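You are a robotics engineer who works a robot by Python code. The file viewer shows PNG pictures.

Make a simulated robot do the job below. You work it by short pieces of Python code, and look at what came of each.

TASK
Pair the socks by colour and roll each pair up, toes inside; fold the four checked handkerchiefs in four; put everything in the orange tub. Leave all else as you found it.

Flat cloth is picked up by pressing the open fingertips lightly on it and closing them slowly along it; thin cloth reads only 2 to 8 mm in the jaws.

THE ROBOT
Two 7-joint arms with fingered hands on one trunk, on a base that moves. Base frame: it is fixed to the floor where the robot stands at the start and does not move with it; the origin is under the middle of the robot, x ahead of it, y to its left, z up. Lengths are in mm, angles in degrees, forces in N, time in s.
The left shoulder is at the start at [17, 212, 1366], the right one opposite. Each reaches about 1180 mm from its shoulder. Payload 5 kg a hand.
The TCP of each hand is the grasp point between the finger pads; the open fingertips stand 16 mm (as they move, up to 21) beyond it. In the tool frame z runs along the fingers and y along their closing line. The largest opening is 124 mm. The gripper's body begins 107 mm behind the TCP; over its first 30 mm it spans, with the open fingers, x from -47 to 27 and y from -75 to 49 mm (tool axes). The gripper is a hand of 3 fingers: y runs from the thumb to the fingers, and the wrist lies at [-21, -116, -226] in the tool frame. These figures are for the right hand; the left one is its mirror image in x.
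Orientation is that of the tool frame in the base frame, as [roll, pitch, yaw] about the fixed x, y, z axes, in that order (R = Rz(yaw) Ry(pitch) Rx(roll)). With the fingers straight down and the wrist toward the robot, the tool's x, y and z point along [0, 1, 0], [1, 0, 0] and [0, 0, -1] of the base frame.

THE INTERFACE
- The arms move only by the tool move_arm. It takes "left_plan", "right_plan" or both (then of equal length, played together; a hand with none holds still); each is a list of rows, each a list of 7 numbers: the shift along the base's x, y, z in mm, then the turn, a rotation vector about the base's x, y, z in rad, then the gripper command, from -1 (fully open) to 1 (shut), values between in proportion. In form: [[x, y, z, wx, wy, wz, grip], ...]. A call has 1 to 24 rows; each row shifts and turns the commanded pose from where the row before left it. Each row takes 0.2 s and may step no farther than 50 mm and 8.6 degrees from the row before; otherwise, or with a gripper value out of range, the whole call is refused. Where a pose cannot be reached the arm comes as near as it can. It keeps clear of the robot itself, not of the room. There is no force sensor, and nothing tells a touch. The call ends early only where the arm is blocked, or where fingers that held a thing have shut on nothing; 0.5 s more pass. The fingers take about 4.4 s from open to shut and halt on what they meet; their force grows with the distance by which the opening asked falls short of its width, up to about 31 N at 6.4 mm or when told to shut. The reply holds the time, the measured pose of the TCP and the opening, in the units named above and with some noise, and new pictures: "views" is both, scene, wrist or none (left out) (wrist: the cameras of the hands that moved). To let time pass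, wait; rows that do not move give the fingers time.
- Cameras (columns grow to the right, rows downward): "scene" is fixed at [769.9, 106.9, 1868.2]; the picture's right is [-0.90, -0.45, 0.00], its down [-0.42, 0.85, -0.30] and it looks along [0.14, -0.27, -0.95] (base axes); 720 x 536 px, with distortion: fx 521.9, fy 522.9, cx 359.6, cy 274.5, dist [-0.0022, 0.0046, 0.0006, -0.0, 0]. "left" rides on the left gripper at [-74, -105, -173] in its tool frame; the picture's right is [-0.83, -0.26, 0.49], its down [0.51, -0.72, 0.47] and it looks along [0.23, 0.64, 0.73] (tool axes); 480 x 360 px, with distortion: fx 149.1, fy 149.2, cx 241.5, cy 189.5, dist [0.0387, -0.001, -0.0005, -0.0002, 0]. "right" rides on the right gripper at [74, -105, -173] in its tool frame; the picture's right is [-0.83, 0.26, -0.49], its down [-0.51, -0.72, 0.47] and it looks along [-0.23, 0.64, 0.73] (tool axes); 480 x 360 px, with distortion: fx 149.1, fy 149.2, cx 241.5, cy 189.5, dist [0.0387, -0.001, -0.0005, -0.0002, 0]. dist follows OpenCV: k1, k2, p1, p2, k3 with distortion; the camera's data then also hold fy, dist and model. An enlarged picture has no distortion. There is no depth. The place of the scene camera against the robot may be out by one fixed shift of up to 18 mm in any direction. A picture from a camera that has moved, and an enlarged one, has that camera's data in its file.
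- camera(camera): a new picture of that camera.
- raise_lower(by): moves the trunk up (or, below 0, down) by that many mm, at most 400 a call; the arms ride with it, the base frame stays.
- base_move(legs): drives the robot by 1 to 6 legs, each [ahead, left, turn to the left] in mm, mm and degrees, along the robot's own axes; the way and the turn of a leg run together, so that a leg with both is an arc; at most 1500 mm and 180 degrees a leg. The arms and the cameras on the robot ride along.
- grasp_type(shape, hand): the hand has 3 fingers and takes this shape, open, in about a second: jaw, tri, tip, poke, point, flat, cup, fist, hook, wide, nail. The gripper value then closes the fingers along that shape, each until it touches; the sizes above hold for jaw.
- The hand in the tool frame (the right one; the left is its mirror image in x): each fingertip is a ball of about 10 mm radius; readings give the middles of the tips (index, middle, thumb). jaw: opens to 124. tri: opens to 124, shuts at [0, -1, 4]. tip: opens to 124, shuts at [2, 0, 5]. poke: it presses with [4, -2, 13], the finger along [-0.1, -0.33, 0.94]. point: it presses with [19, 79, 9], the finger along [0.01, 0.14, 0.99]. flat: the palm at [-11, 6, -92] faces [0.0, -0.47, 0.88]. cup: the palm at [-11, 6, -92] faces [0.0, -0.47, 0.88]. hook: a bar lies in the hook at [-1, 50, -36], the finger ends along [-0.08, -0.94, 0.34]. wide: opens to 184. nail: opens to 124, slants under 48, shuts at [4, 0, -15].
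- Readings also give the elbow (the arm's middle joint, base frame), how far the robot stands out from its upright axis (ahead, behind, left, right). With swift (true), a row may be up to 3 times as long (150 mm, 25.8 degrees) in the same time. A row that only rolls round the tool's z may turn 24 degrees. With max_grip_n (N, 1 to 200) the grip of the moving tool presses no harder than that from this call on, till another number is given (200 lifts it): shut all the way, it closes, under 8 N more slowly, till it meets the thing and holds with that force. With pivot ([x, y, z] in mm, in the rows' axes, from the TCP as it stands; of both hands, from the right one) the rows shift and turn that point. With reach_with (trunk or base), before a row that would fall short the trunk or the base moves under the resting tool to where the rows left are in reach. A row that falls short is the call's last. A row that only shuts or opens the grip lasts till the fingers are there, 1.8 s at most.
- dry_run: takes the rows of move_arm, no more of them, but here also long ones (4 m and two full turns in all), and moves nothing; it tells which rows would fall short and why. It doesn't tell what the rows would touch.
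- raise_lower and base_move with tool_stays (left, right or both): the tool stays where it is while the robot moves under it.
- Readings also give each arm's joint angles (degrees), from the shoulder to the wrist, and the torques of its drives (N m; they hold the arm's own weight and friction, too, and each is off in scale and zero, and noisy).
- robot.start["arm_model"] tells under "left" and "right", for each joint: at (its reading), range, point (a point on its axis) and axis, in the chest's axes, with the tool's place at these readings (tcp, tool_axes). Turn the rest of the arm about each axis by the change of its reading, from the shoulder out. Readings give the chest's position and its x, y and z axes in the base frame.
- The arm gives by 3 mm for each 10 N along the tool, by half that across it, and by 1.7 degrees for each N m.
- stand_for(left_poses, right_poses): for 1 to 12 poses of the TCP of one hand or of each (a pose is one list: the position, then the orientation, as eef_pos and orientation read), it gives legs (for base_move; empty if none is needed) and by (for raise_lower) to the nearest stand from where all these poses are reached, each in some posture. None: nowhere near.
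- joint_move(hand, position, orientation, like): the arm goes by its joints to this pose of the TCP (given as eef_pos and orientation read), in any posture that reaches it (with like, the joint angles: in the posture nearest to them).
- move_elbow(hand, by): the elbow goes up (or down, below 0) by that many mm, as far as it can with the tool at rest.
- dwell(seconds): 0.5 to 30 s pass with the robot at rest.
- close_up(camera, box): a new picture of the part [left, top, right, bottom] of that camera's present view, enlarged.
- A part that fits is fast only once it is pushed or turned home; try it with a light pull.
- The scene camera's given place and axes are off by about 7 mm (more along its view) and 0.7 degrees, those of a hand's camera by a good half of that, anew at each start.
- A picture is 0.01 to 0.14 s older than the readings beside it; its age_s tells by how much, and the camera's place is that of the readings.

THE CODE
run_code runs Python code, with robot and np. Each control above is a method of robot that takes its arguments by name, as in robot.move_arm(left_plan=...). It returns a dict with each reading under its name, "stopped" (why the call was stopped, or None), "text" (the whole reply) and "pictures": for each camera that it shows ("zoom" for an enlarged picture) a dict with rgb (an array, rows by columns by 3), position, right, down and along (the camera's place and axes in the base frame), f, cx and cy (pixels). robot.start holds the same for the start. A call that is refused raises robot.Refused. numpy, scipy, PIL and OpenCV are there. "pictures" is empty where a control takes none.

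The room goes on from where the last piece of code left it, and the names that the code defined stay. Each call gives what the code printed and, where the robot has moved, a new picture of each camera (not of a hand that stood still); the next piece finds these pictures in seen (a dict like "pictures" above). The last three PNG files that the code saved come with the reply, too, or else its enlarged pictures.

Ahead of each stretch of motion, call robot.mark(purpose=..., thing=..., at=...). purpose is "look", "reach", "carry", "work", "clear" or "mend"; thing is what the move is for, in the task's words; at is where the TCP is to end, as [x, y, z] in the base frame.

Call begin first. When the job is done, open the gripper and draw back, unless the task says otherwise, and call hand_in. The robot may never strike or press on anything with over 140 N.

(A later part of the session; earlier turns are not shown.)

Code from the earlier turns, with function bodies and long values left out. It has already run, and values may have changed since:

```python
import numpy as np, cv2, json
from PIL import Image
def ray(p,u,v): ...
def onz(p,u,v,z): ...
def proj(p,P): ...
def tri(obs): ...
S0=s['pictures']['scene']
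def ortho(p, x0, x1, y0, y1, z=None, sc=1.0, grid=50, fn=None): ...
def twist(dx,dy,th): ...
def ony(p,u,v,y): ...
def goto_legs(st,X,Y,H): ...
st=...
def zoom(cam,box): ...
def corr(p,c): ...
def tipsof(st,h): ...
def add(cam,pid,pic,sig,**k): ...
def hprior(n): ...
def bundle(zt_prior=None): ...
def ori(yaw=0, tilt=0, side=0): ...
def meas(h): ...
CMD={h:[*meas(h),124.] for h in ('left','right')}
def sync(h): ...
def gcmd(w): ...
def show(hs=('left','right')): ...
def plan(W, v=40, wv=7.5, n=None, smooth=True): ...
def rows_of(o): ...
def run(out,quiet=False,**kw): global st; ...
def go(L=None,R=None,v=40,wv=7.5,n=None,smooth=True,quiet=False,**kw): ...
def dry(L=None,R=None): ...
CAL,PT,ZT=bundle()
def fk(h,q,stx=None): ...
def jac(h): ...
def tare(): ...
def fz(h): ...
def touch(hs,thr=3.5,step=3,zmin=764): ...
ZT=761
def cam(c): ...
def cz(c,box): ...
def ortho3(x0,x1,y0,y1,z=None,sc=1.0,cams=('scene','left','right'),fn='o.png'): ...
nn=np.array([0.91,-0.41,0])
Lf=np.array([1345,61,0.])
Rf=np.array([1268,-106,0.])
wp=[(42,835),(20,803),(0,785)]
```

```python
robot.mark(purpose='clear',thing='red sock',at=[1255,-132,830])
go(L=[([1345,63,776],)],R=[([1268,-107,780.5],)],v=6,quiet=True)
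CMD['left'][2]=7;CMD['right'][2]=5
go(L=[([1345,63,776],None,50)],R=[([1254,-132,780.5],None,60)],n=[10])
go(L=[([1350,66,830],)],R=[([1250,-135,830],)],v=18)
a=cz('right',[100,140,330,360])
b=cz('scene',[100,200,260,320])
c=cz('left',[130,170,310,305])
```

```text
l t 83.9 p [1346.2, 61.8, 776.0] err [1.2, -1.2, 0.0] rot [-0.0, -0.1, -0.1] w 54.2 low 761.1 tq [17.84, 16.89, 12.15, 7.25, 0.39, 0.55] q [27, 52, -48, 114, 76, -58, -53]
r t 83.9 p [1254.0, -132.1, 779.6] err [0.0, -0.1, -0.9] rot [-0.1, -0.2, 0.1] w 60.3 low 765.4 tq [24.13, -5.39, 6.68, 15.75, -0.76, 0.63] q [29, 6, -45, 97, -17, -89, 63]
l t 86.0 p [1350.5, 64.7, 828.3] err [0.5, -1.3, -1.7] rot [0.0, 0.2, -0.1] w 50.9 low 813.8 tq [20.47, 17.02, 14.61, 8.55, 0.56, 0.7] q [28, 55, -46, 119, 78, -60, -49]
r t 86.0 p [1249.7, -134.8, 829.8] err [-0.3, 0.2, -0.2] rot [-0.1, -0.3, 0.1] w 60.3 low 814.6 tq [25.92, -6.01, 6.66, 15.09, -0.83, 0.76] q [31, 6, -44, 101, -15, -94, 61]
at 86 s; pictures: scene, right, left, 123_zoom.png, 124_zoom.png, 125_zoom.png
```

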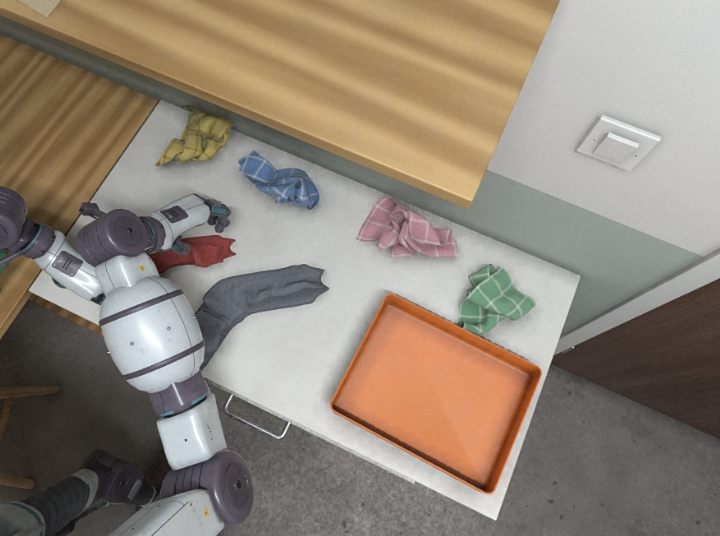

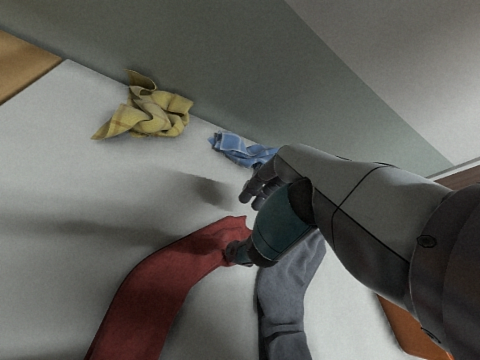

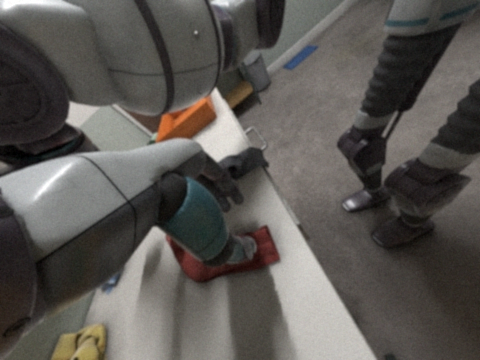

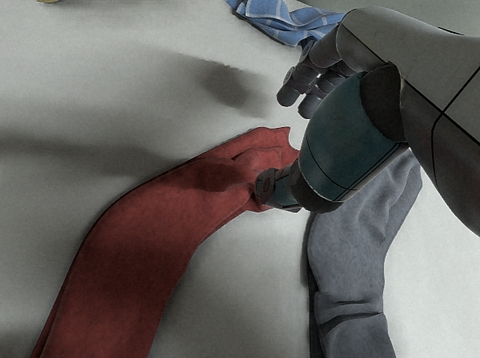

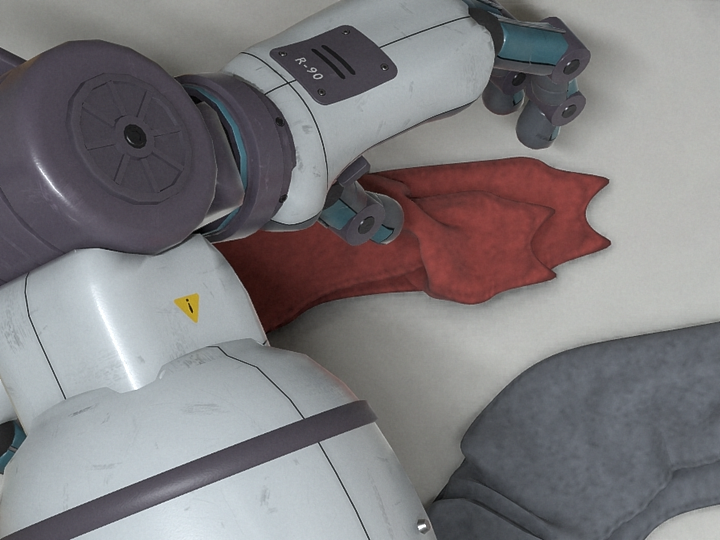

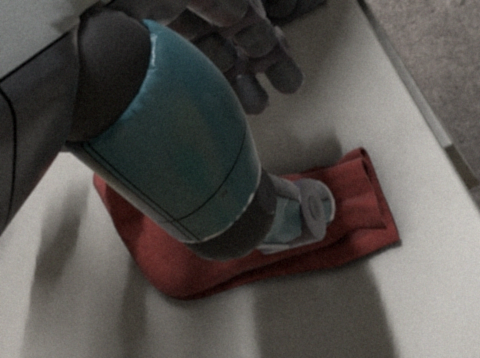

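```python
SC=corr(S0,CAL['scene'])
def intool(p,u,v,pos,R,xt):
    o,d=ray(p,u,v); o=R.inv().apply(o-pos); d=R.inv().apply(d); return (o+d*(xt-o[0])/d[0]).round()
pos=np.array([1318.9,-129.4,874.2]);R=ori(-15,1)
for n,(u,v),xt in [('PIP',(370,88),-27),('DIP',(358,140),-27),('tip',(322,166),-16),('thIP',(248,177),-12),('MCP',(320,30),-25),('thMCP',(165,175),-15)]:
    print(n,intool(SC,100+u/4.5,180+v/4.5,pos,R,xt))
pos,R=meas('right')
for n,(u,v),xt in [('PIP',(571,66),-27),('DIP',(569,111),-27),('tip',(536,128),-16),('thIP',(366,225),-12),('MCP',(490,35),-25)]:
    print(n,intool(SC,100+u/4.5,200+v/4.5,pos,R,xt))
dry(L=[([1340,0,880],ori(-70)),([1243,-138,800],ori(-56)),([1270,-120,780],ori(-56,-25)),([1270,-120,780],ori(-56,-50))],R=[([1150,-100,880],ori(0)),([900,0,900],ori(0)),(None,),(None,)])
```

```text
PIP [-27.  40. -46.]
DIP [-27.  22. -22.]
tip [-16.   4.  -8.]
thIP [-12. -23. -37.]
MCP [ -25.   39. -101.]
thMCP [-15. -47. -86.]
PIP [-27.  61. -53.]
DIP [-27.  49. -21.]
tip [-16.  34.  -7.]
thIP [-12. -53. -34.]
MCP [ -25.   39. -118.]
every row is in reach
left fingertips at the last pose, as now bent (base frame): [[1250.0, -124.0, 749.0], [1264.0, -145.0, 750.0], [1292.0, -107.0, 805.0]]
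right fingertips at the last pose, as now bent (base frame): [[909.0, -38.0, 894.0], [884.0, -39.0, 895.0], [900.0, 42.0, 895.0]]
at 86 s; pictures: scene
```

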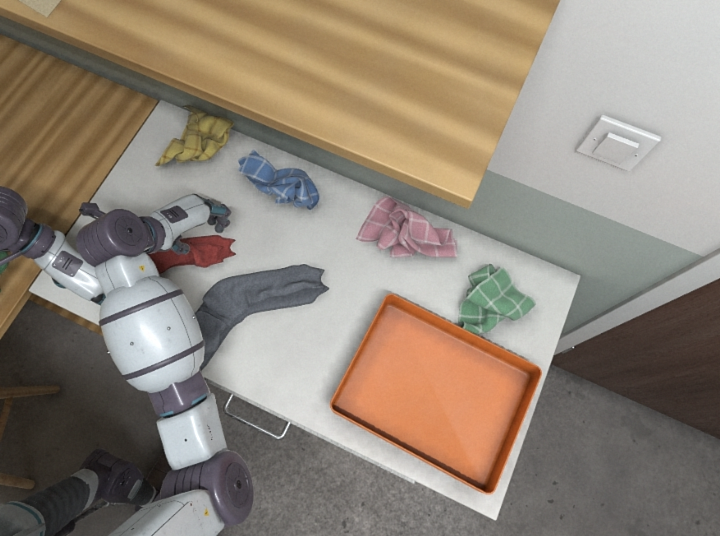

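```python
print([onz(b,u,v,ZT+4).round() for u,v in [(608,179),(610,243),(554,211),(556,274),(590,210),(400,165),(400,292)]])
robot.mark(purpose='reach',thing='red socks',at=[1243,-135,775])
go(L=[([1350,50,835],ori(-80),55),([1243,-134,805],ori(-57),68)],R=[([1150,-85,835],ori(5,15)),([1050,-20,810],ori(35,35))],v=28)
ortho3(1130,1420,-230,110,sc=1.45)
```

```text
[array([1209., -172.,  765.]), array([1191., -143.,  765.]), array([1225., -145.,  765.]), array([1207., -117.,  765.]), array([1209., -154.,  765.]), array([1306., -133.,  765.]), array([1271.,  -76.,  765.])]
l t 89.0 p [1244.0, -134.8, 803.9] err [1.0, -0.8, -1.1] rot [-0.1, 0.3, 0.1] w 66.1 low 788.6 tq [29.03, 6.79, 14.01, 12.05, 0.19, 1.31] q [38, 32, -46, 99, 51, -60, -16]
r t 89.0 p [1050.5, -19.1, 809.5] err [0.5, 0.9, -0.5] rot [-0.0, -0.1, -0.2] w 60.3 low 771.9 tq [11.52, 19.74, 11.08, 13.9, 0.15, 1.09] q [4, 51, -36, 117, -21, -11, 58]
at 89 s; pictures: scene, right, left, o.png
```

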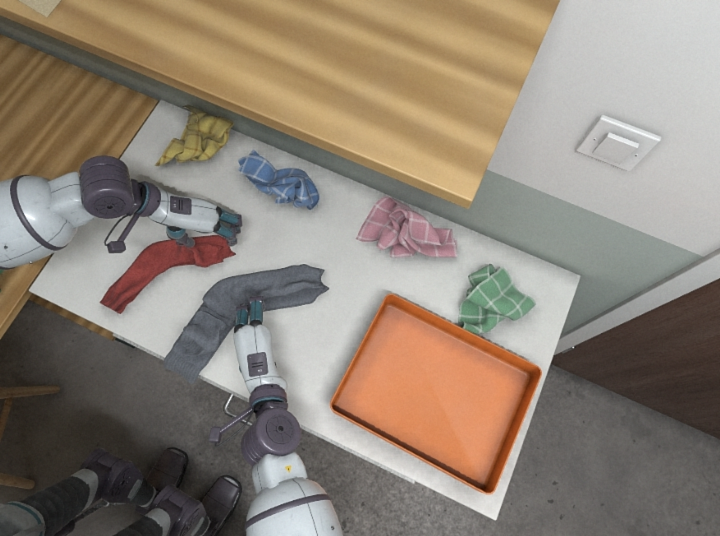

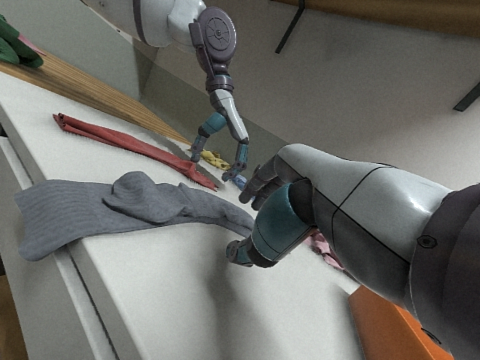

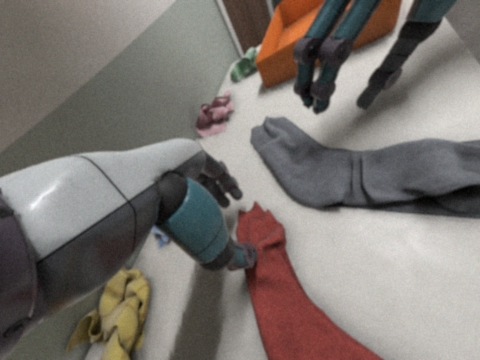

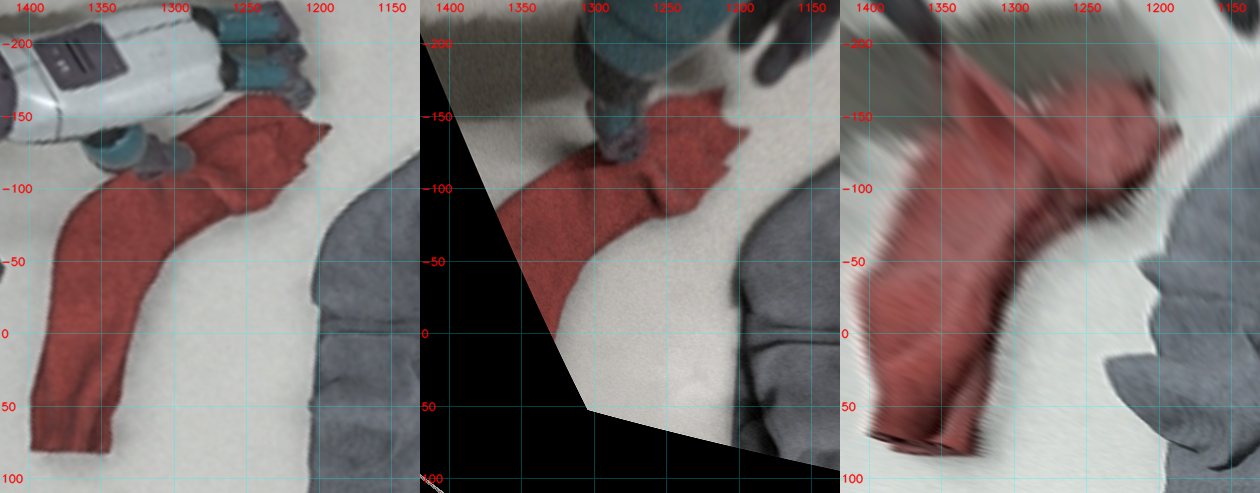

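```python
def dirv(yaw): return np.array([np.sin(np.radians(yaw)),-np.cos(np.radians(yaw)),0.])   # tool y on the table
def look(Pc,half=70,cams=('scene','right'),fn='v.png'):
    ims=[]
    for c in cams:
        p=cam(c); u,v=proj(p,Pc)[0]; d=(np.array(Pc)-p['position'])@p['along']; r=max(half/d*p['f'],(61 if c=='scene' else 41))
        H,W=p['rgb'].shape[:2]
        u=np.clip(u,r,W-r);v=np.clip(v,r*.75,H-r*.75)
        q=cz(c,[int(u-r),int(v-r*.75),int(u+r),int(v+r*.75)]); Z[c]=q
        ims.append(cv2.resize(q['rgb'],(720,540),interpolation=cv2.INTER_CUBIC))
    im=np.hstack(ims); im=(255*(im/255.)**0.8).astype(np.uint8)
    Image.fromarray(im).save(fn)
Z={}
robot.mark(purpose='work',thing='red socks',at=[1280,-105,790])
yaw=-59; d=dirv(yaw); P=np.array([1248,-124,0.])
go(L=[(P+[0,0,790],ori(yaw),73)],n=[2],quiet=True); tare()
go(L=[(P+[0,0,773],)],v=9); print(fz('left'),st['left_fingertips'])
look([1245,-125,775],fn='v1.png')
go(L=[(P-22*d+[0,0,773],None,29)],n=[9]); print(fz('left'),st['left_fingertips'])
look([1260,-115,775],fn='v2.png')
```

```text
l t 90.7 p [1248.7, -125.4, 775.7] err [0.7, -1.4, 2.7] rot [0.1, -0.2, 0.2] w 72.2 low 759.9 tq [24.02, 7.76, 9.82, 7.69, -0.25, 0.21] q [37, 32, -47, 97, 52, -58, -19]
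9.3 [[-9.3, 46.0, 5.4], [15.8, 45.7, 5.6], [1.0, -48.3, 2.5]]
l t 93.0 p [1267.7, -113.6, 775.8] err [0.8, -0.9, 2.8] rot [0.2, -0.3, 0.2] w 32.2 low 761.9 tq [23.22, 7.46, 10.3, 7.92, 0.03, 0.88] q [36, 35, -46, 99, 53, -58, -19]
7.2 [[-7.6, 21.5, 3.7], [15.1, 23.2, 3.8], [0.4, -25.9, 3.0]]
at 94 s; pictures: scene, left, v1.png, v2.png
```

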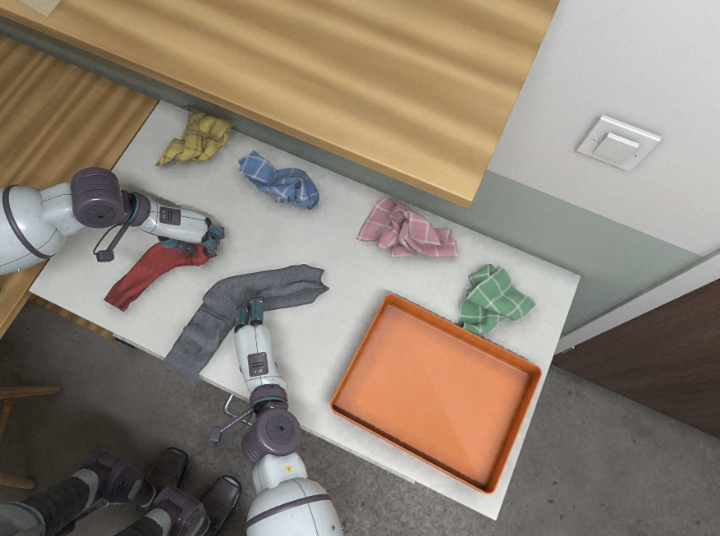

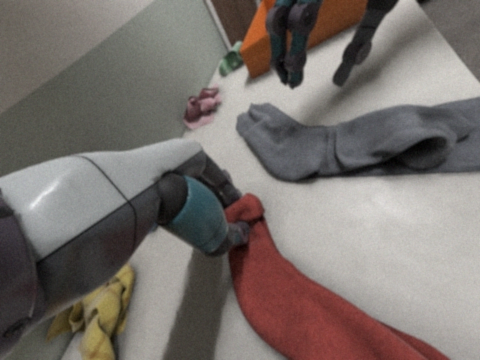

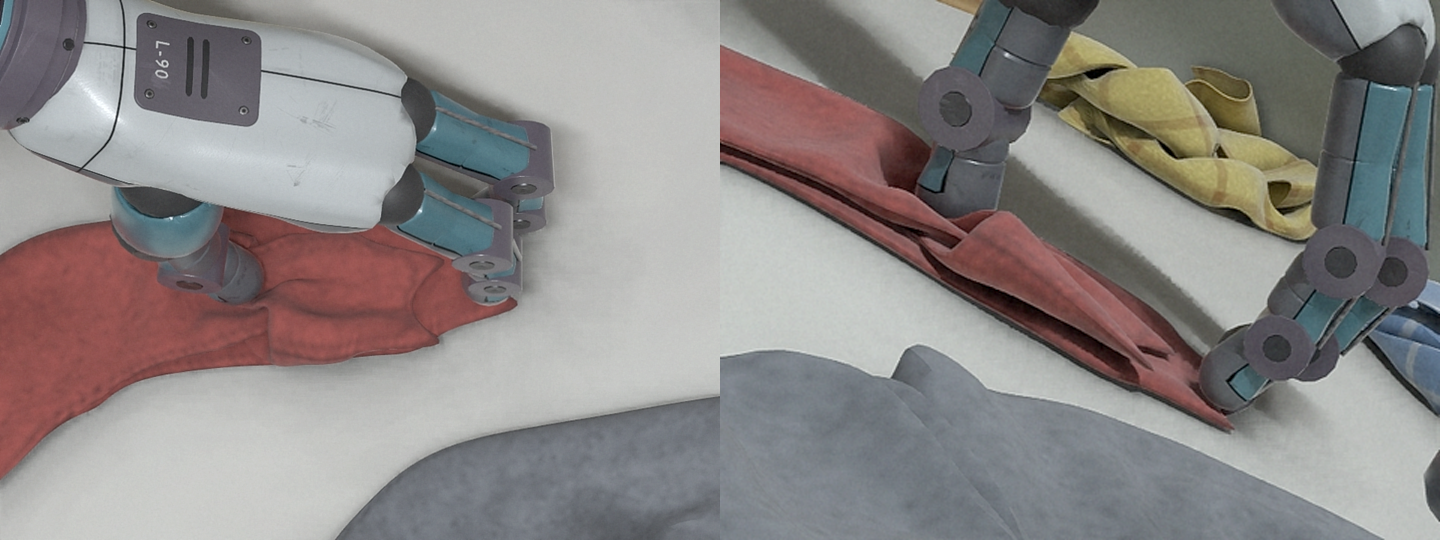

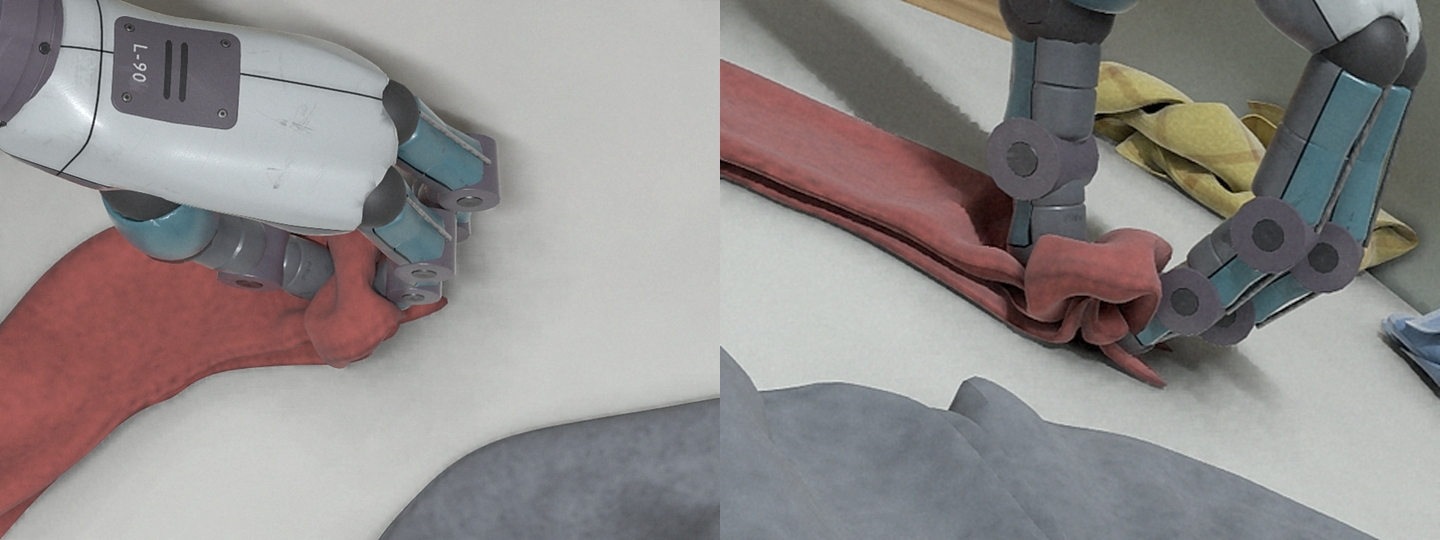

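```python
def level(q,Pc,half,size=(720,480)):
    # re-render picture q as an upright camera looking at Pc
    o=q['position']; a=np.array(Pc,float)-o; D=np.linalg.norm(a); a/=D
    r_=np.cross(a,[0,0,1.]); r_/=np.linalg.norm(r_); dn=np.cross(a,r_)
    W,H=size; f=W/2*D/half
    uu,vv=np.meshgrid(np.arange(W)-W/2,np.arange(H)-H/2)
    Pw=o+a*100+(uu.reshape(-1,1)*r_+vv.reshape(-1,1)*dn)*100/f
    m=proj(q,Pw).reshape(H,W,2).astype(np.float32)
    return dict(rgb=cv2.remap(q['rgb'],m[...,0],m[...,1],cv2.INTER_CUBIC),position=o,right=r_,down=dn,along=a,f=f,cx=W/2,cy=H/2)
def zoomat(c,Pc,half):
    p=cam(c); u,v=proj(p,Pc)[0]; d=(np.array(Pc)-p['position'])@p['along']; r=max(half/d*p['f'],(61 if c=='scene' else 41))
    H,W=p['rgb'].shape[:2]; r=min(r,W/2,H/1.5)
    u=np.clip(u,r,W-r);v=np.clip(v,r*.75,H-r*.75)
    return cz(c,[int(u-r),int(v-r*.75),int(u+r),int(v+r*.75)])
def look(Pc,half=80,cams=('scene','right'),fn='v.png',size=(640,440)):
    ims=[]
    for c in cams:
        q=zoomat(c,Pc,half*1.35)
        if c=='scene':
            k=1; W,H=size; sc=W/(2*half); im=ortho(q,Pc[0]-half,Pc[0]+half,Pc[1]-H/2/sc,Pc[1]+H/2/sc,z=Pc[2],sc=sc,grid=20); im=cv2.resize(im,size); Z[c]=q
        else:
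            Z[c]=level(q,Pc,half,size); im=Z[c]['rgb']
        ims.append(im)
    im=np.hstack(ims); im=(255*(im/255.)**0.8).astype(np.uint8)
    Image.fromarray(im).save(fn)
P1=P-30*d
go(L=[(P1+[0,0,774],None,13)],n=[4]); print(st['left_fingertips'])
look([1275,-108,778],fn='v1.png')
go(L=[(P1+[0,0,786],ori(yaw,-18)),(P1+3*d+[0,0,788],ori(yaw,-40))],wv=6); print(st['left_fingertips'])
look([1275,-108,778],fn='v2.png')
```

```text
l t 95.0 p [1274.1, -109.6, 774.2] err [0.4, -1.1, 0.2] rot [-0.1, 0.2, 0.2] w 15.3 low 760.7 tq [26.43, 9.41, 12.11, 7.77, 0.12, 0.89] q [35, 36, -46, 100, 54, -57, -20]
[[-9.2, 12.8, 3.2], [15.1, 13.6, 3.5], [0.2, -10.6, 1.1]]
l t 97.0 p [1271.6, -110.8, 787.2] err [0.5, -0.7, -0.8] rot [0.2, 0.1, 0.2] w 9.7 low 765.2 tq [36.71, 1.36, 13.89, 8.3, -0.09, -0.13] q [53, 22, -60, 85, 46, -96, -9]
[[-8.0, 11.3, 3.7], [15.8, 13.4, 4.3], [-0.2, -13.4, 3.5]]
at 97 s; pictures: scene, left, v1.png, v2.png
```

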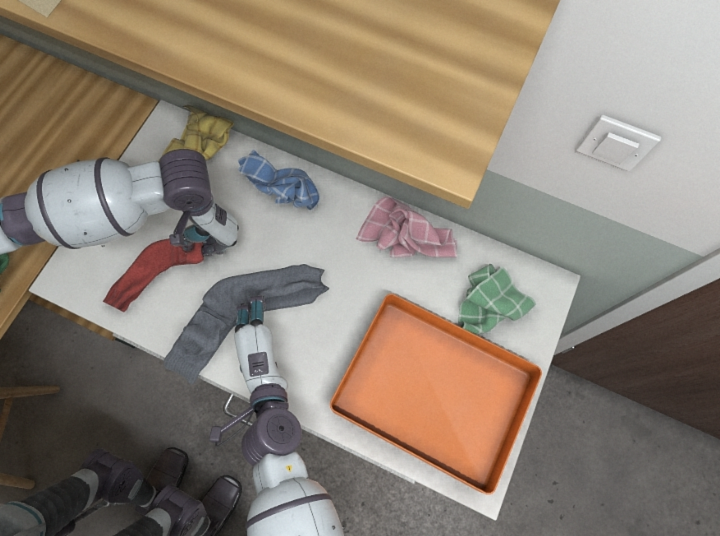

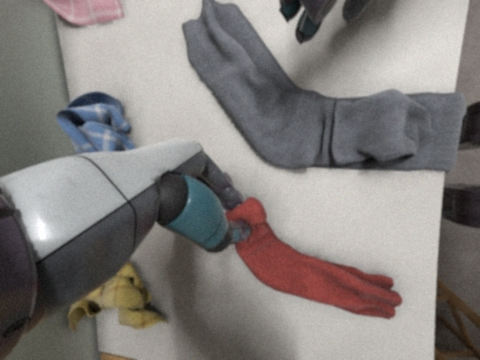

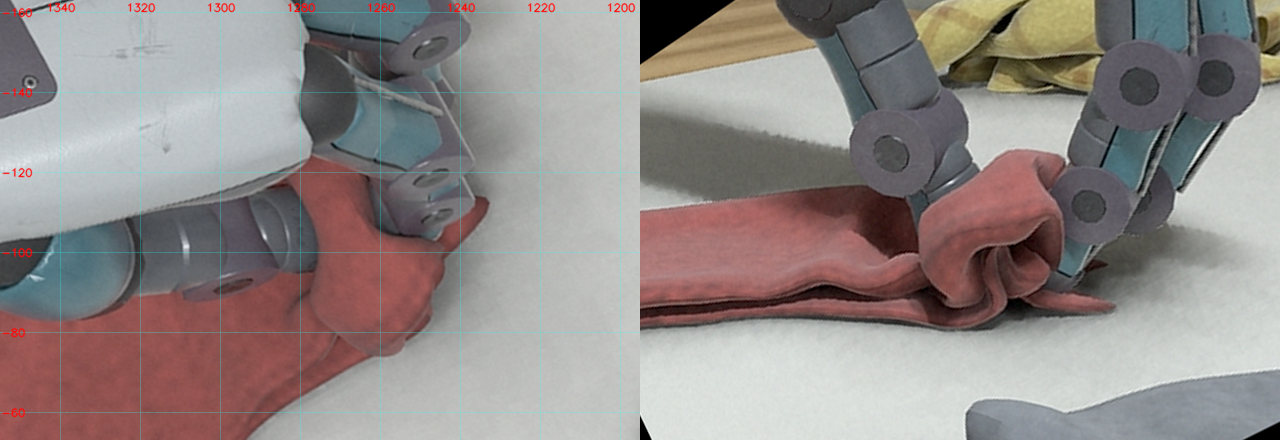

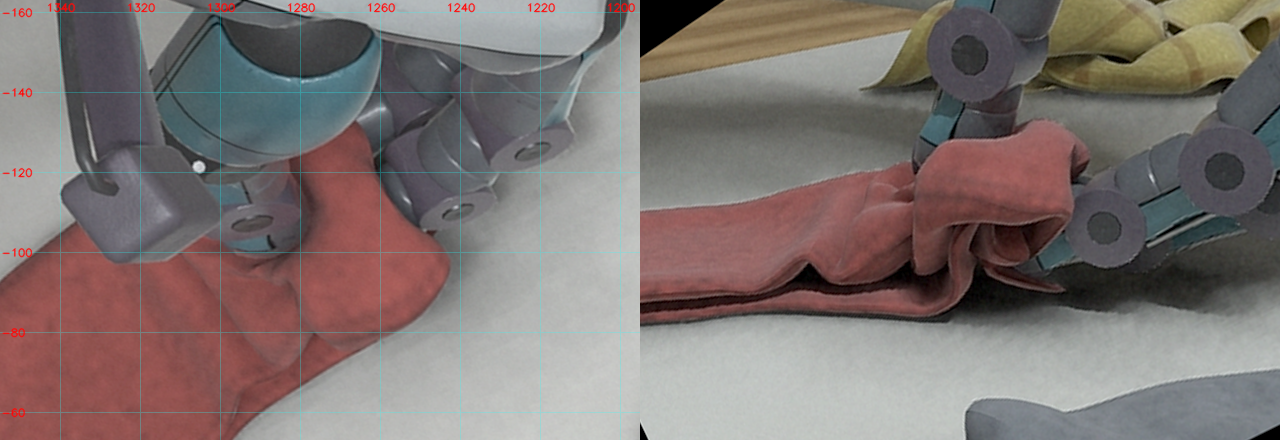

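```python
ZL=760.0  # table height as the left hand reads it
def tpose(O,yaw,td,tz,w,fh,zt=None):
    # thumb centre at O+td*d, tz above the table; finger centres fh above the table
    zt=ZL if zt is None else zt
    d=dirv(yaw); L=w+21.; t=np.degrees(np.arcsin(np.clip((fh-tz+1.8)/L,-.95,.95)))
    R=ori(yaw,t); th=np.array([O[0],O[1],zt+tz])+td*d
    return (th-R.apply([0,-(w/2+11),3.]),R,w)
O=tipsof(st,'left')[2].copy(); print(O)
CMD['left'][2]=10
go(L=[tpose(O,yaw,8,31,24,14),tpose(O,yaw,20,25,44,14)],n=[4,5])
look([1255,-120,775],fn='v1.png')
```

```text
[1282.21179387 -104.16366078  793.13286041]
l t 99.3 p [1237.6, -132.5, 782.7] err [0.9, -1.0, -0.6] rot [-0.2, 0.1, -0.0] w 41.2 low 763.6 tq [30.01, 5.49, 13.71, 10.62, 0.07, 1.1] q [42, 29, -50, 95, 49, -67, -15]
at 99 s; pictures: scene, left, v1.png
```

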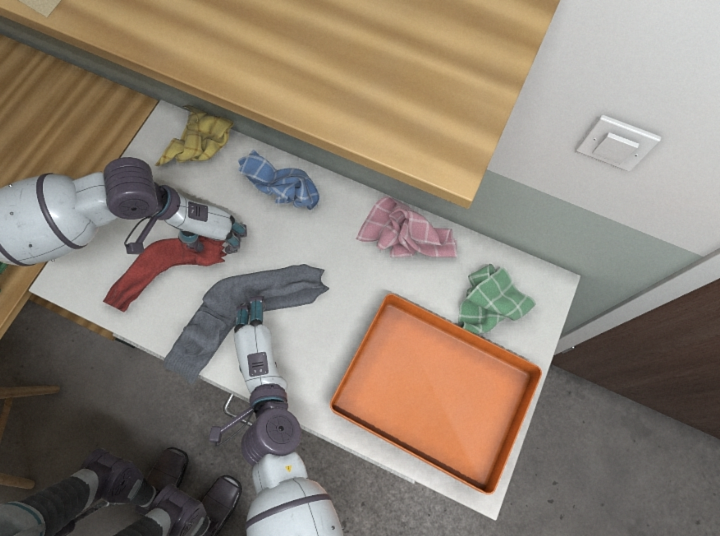

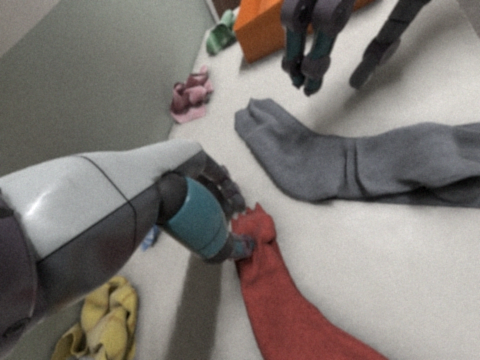

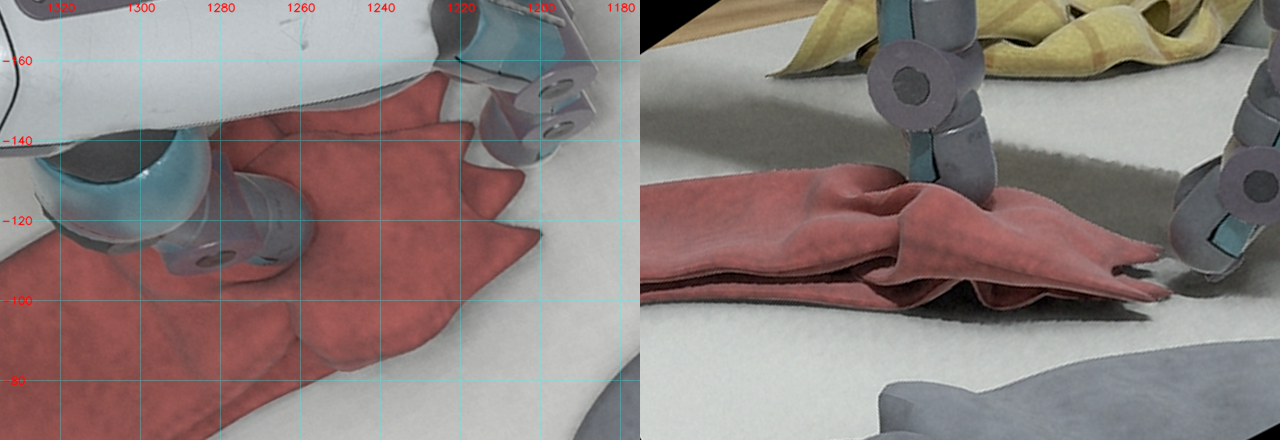

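```python
robot.mark(purpose='mend',thing='red socks',at=[1275,-105,775])
go(L=[([1272,-108,808],ori(-57),60)],n=[5])
look([1275,-108,770],half=110,cams=('scene','right'),fn='v1.png')
ortho3(1170,1420,-200,100,sc=2.2,cams=('scene','left'))
```

```text
l t 100.6 p [1272.8, -108.5, 807.0] err [0.8, -0.5, -1.0] rot [-0.2, -0.0, 0.1] w 57.8 low 791.2 tq [27.33, 9.76, 12.76, 10.0, 0.24, 1.02] q [36, 36, -45, 104, 52, -60, -15]
at 101 s; pictures: scene, left, v1.png, o.png
```

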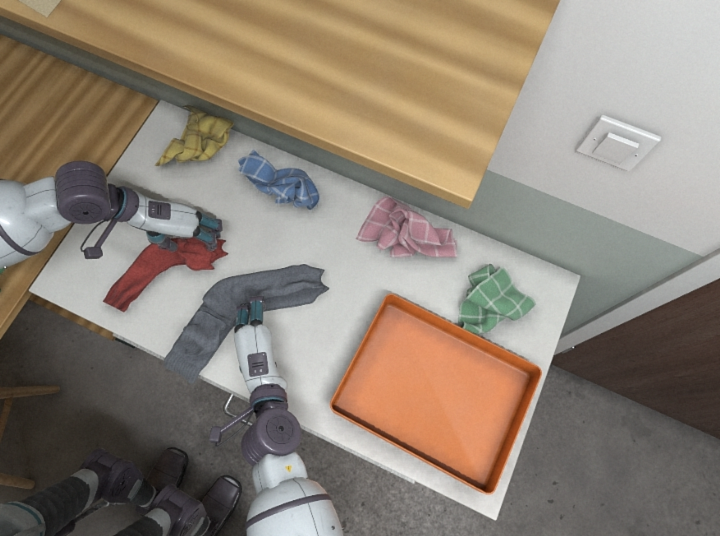

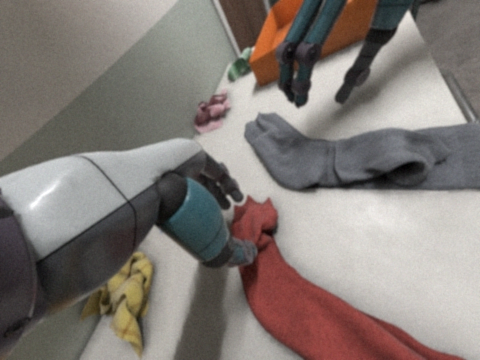

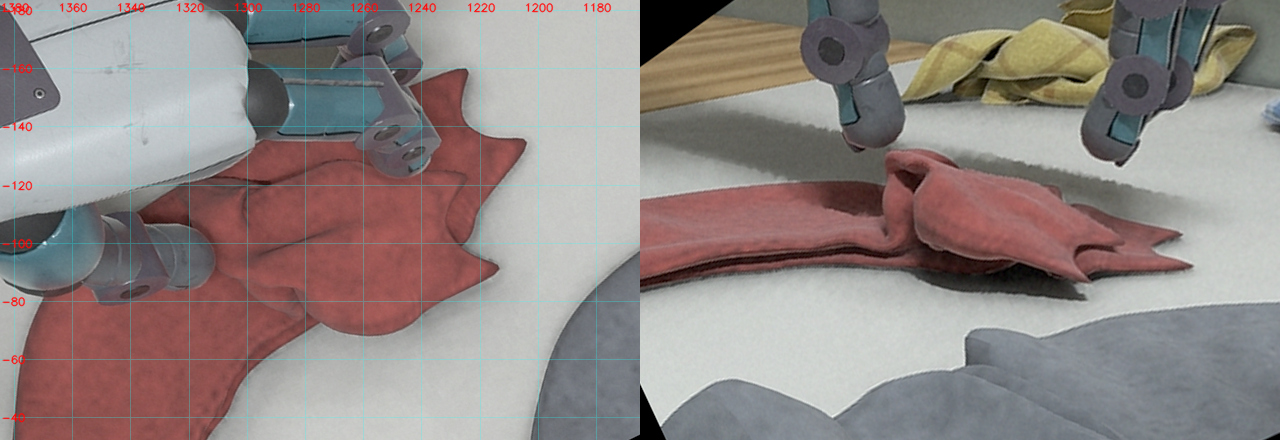

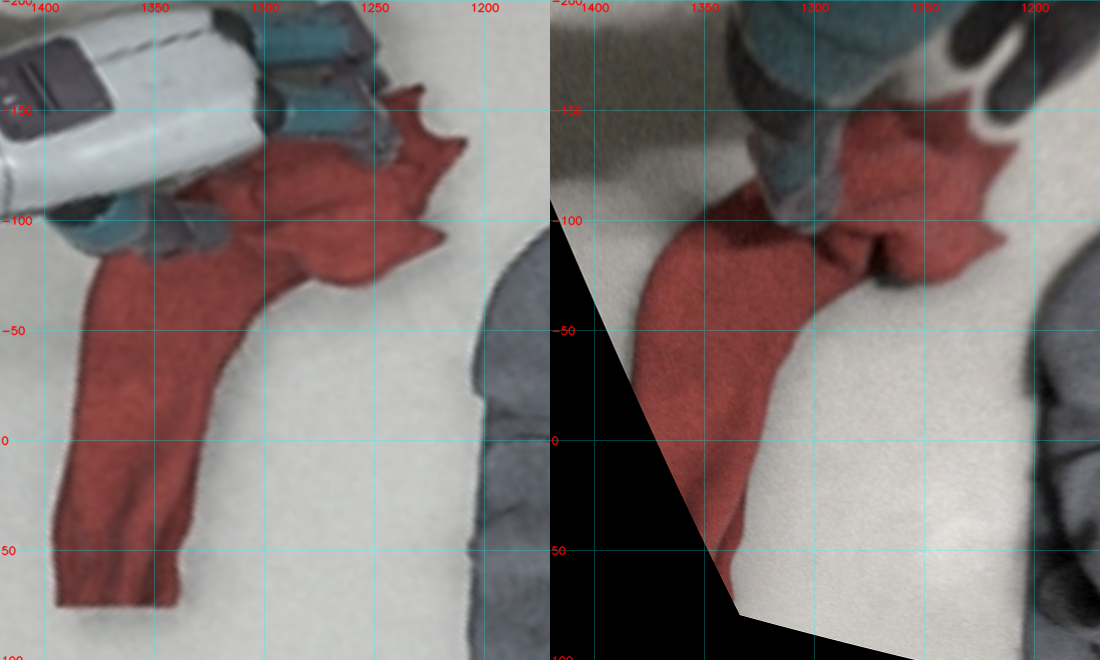

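```python
robot.mark(purpose='work',thing='red socks',at=[1275,-107,820])
yaw=-63; d=dirv(yaw); P=np.array([1284,-102,0.])
go(L=[(P+[0,0,795],ori(yaw),58)],n=[2],quiet=True); tare()
go(L=[(P+[0,0,774],)],v=9); print(fz('left'),st['left_fingertips'])
P1=P-10*d
go(L=[(P1+[0,0,773],None,0),(None,None,0)],n=[11,1],max_grip_n=10); print(fz('left'),st['left_fingertips'])
look([1285,-102,778],half=90,fn='v1.png')
go(L=[(P1+[0,0,822],ori(yaw,-35))],wv=6); print(st['left_fingertips'])
look([1285,-102,795],half=90,fn='v2.png')
```

```text
l t 102.7 p [1284.6, -102.9, 776.2] err [0.6, -0.9, 2.2] rot [0.2, 0.2, 0.1] w 57.8 low 760.3 tq [23.86, 11.82, 10.35, 7.86, 0.01, 0.39] q [36, 37, -46, 100, 59, -57, -25]
7.9 [[-9.8, 38.6, 5.0], [16.6, 39.4, 5.9], [0.4, -40.4, 4.6]]
l t 105.6 p [1292.9, -98.4, 774.7] err [-0.0, -0.9, 1.7] rot [0.0, 0.4, 0.0] w 14.9 low 760.8 tq [24.35, 13.11, 10.79, 8.36, -0.18, -0.07] q [35, 38, -46, 100, 59, -56, -26]
8.6 [[-8.9, 13.4, 3.9], [16.0, 15.2, 3.9], [0.2, -11.7, 2.0]]
l t 107.4 p [1294.3, -98.1, 820.6] err [1.4, -0.6, -1.4] rot [-0.2, -0.0, 0.3] w 12.1 low 799.9 tq [36.22, 4.0, 15.69, 8.57, 0.06, -0.08] q [52, 28, -58, 94, 49, -94, -11]
[[-9.7, 12.4, 4.3], [16.3, 12.4, 2.5], [0.2, -11.7, 2.0]]
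at 108 s; pictures: scene, left, v1.png, v2.png
```

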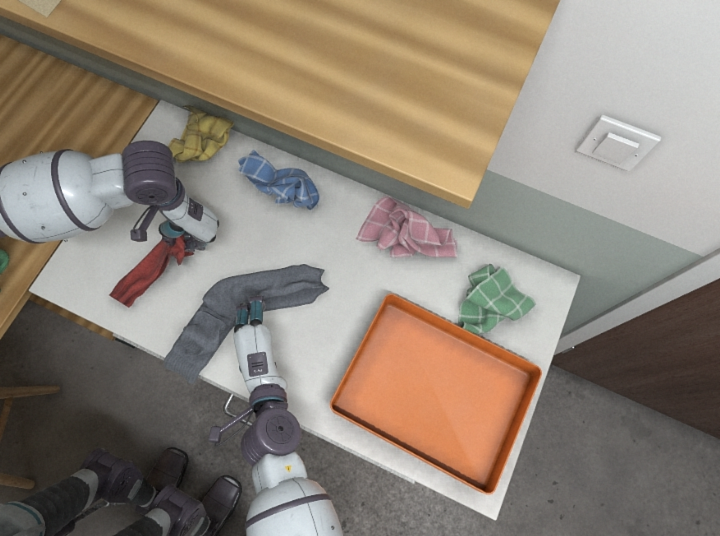

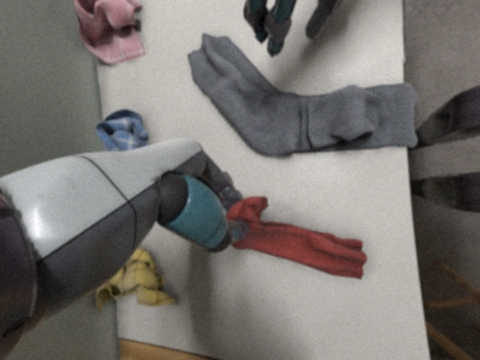

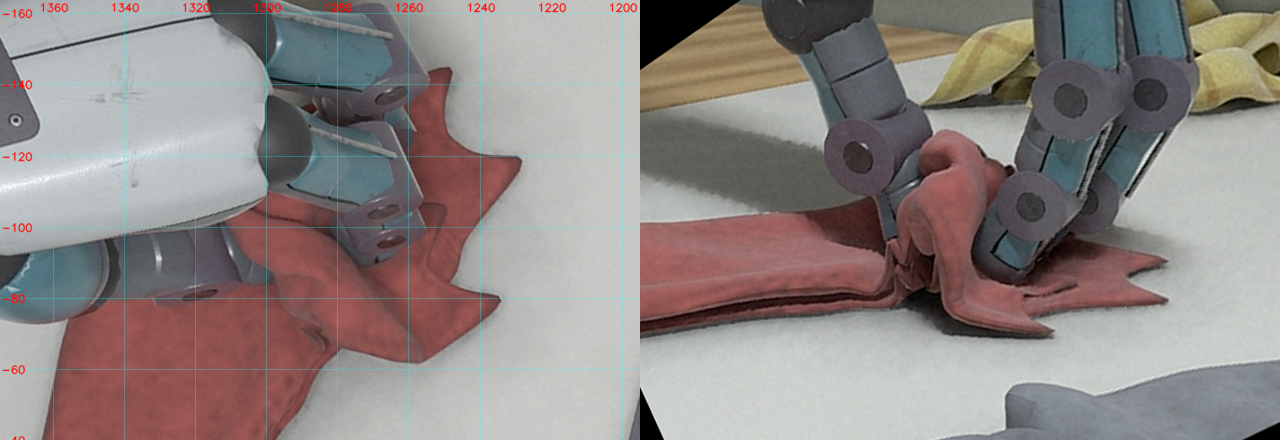

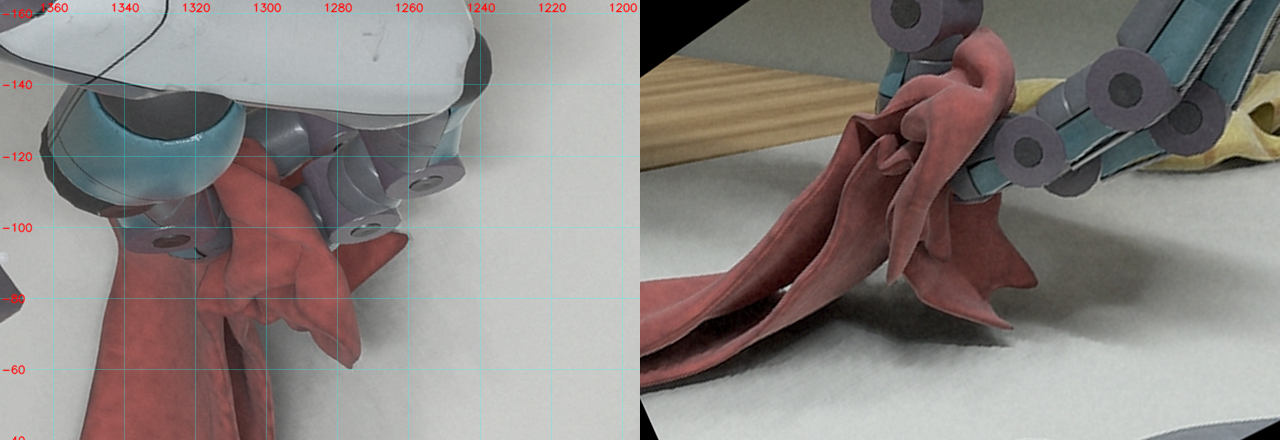

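```python
yaw=-58; d=dirv(yaw); P=CMD['left'][0]*[1,1,0]
go(L=[(P+[0,0,821],ori(yaw,-52)),(P+12*d+[0,0,811],),(P+34*d+[0,0,802],)],wv=6,v=6)
look(P+20*d+[0,0,785],half=90,fn='v1.png')
```

```text
l t 109.9 p [1264.5, -116.4, 800.7] err [0.4, -0.9, -1.3] rot [-0.1, 0.1, -0.1] w 12.1 low 778.3 tq [38.21, -0.9, 14.49, 7.44, -0.17, -0.3] q [58, 16, -64, 76, 46, -104, -8]
at 110 s; pictures: scene, left, v1.png
```

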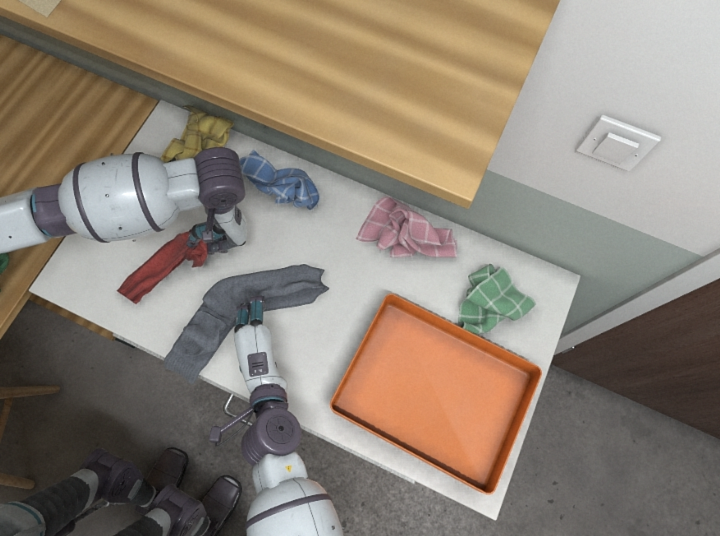

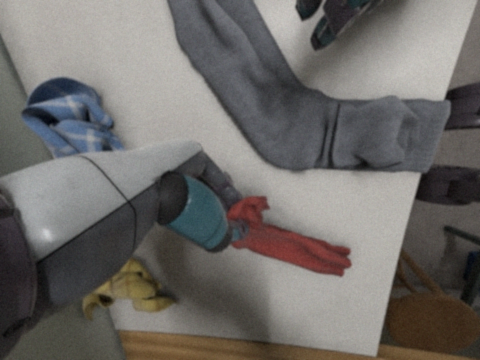

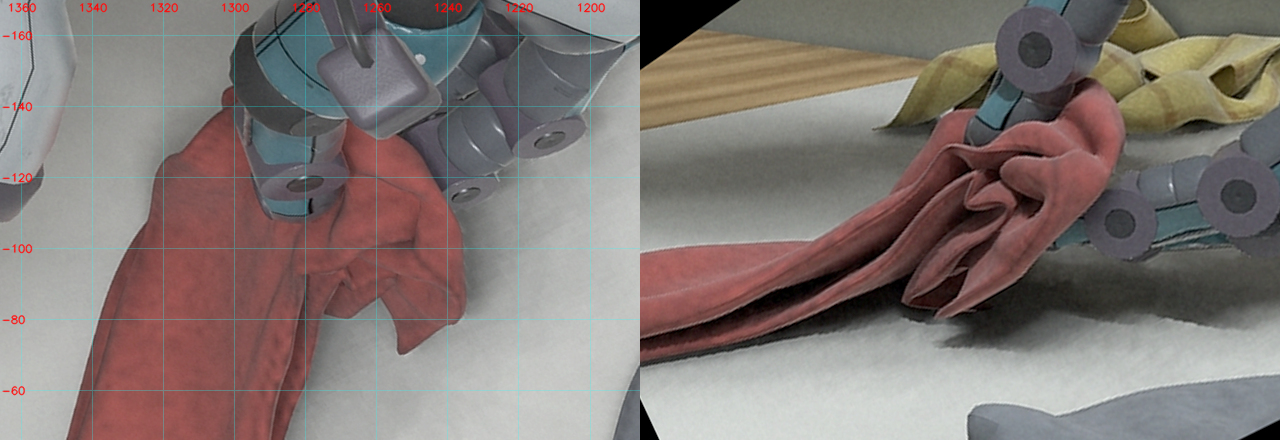

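```python
Pc=[1265,-105,778]
q=zoomat('right',Pc,60); im=level(q,Pc,55,(900,600))['rgb']; Image.fromarray((255*(im/255.)**0.6).astype(np.uint8)).save('v1.png')
q=cz('left',[205,175,305,275]); Image.fromarray(cv2.resize((255*(q['rgb']/255.)**0.7).astype(np.uint8),None,fx=1.6,fy=1.6,interpolation=cv2.INTER_CUBIC)).save('v2.png')
```

```text
at 110 s; pictures: v1.png, v2.png
```

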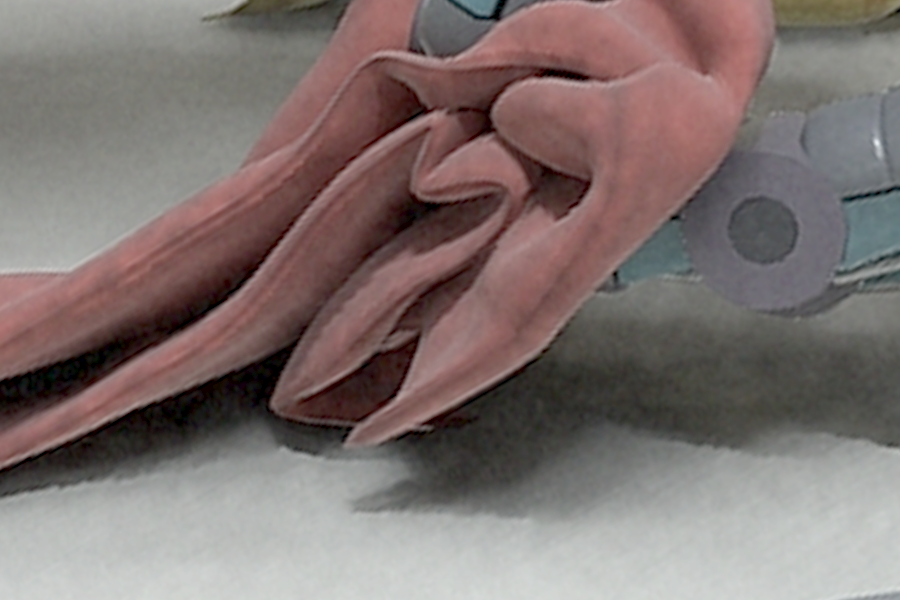

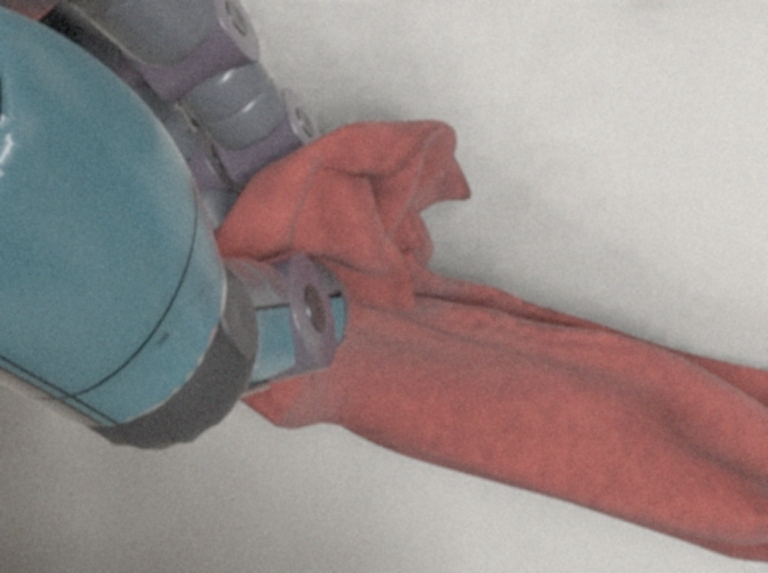

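```python
P=CMD['left'][0]*[1,1,0]
go(L=[(P+12*d+[0,0,788],ori(yaw,-46))],v=5)
look(P+5*d+[0,0,778],half=70,fn='v1.png')
O=tipsof(st,'left')[2].copy(); print(O)
CMD['left'][2]=12
go(L=[tpose(O,yaw,-2,27,22,15),tpose(O,yaw,-2,19,40,15)],n=[3,4])
look(P+5*d+[0,0,778],half=70,fn='v2.png')
```

```text
l t 111.2 p [1254.7, -122.3, 786.8] err [0.8, -0.5, -1.2] rot [0.2, 0.1, -0.1] w 12.1 low 764.9 tq [38.78, 0.26, 13.88, 9.56, 0.07, -0.2] q [56, 17, -63, 78, 46, -99, -8]
[1262.94006704 -117.43547988  793.82621798]
l t 113.5 p [1239.3, -133.6, 779.9] err [1.0, -0.8, -1.0] rot [0.1, 0.2, 0.0] w 39.6 low 763.6 tq [31.02, 6.42, 13.5, 9.29, 0.21, 0.85] q [40, 31, -49, 96, 51, -60, -16]
at 114 s; pictures: scene, left, v1.png, v2.png
```

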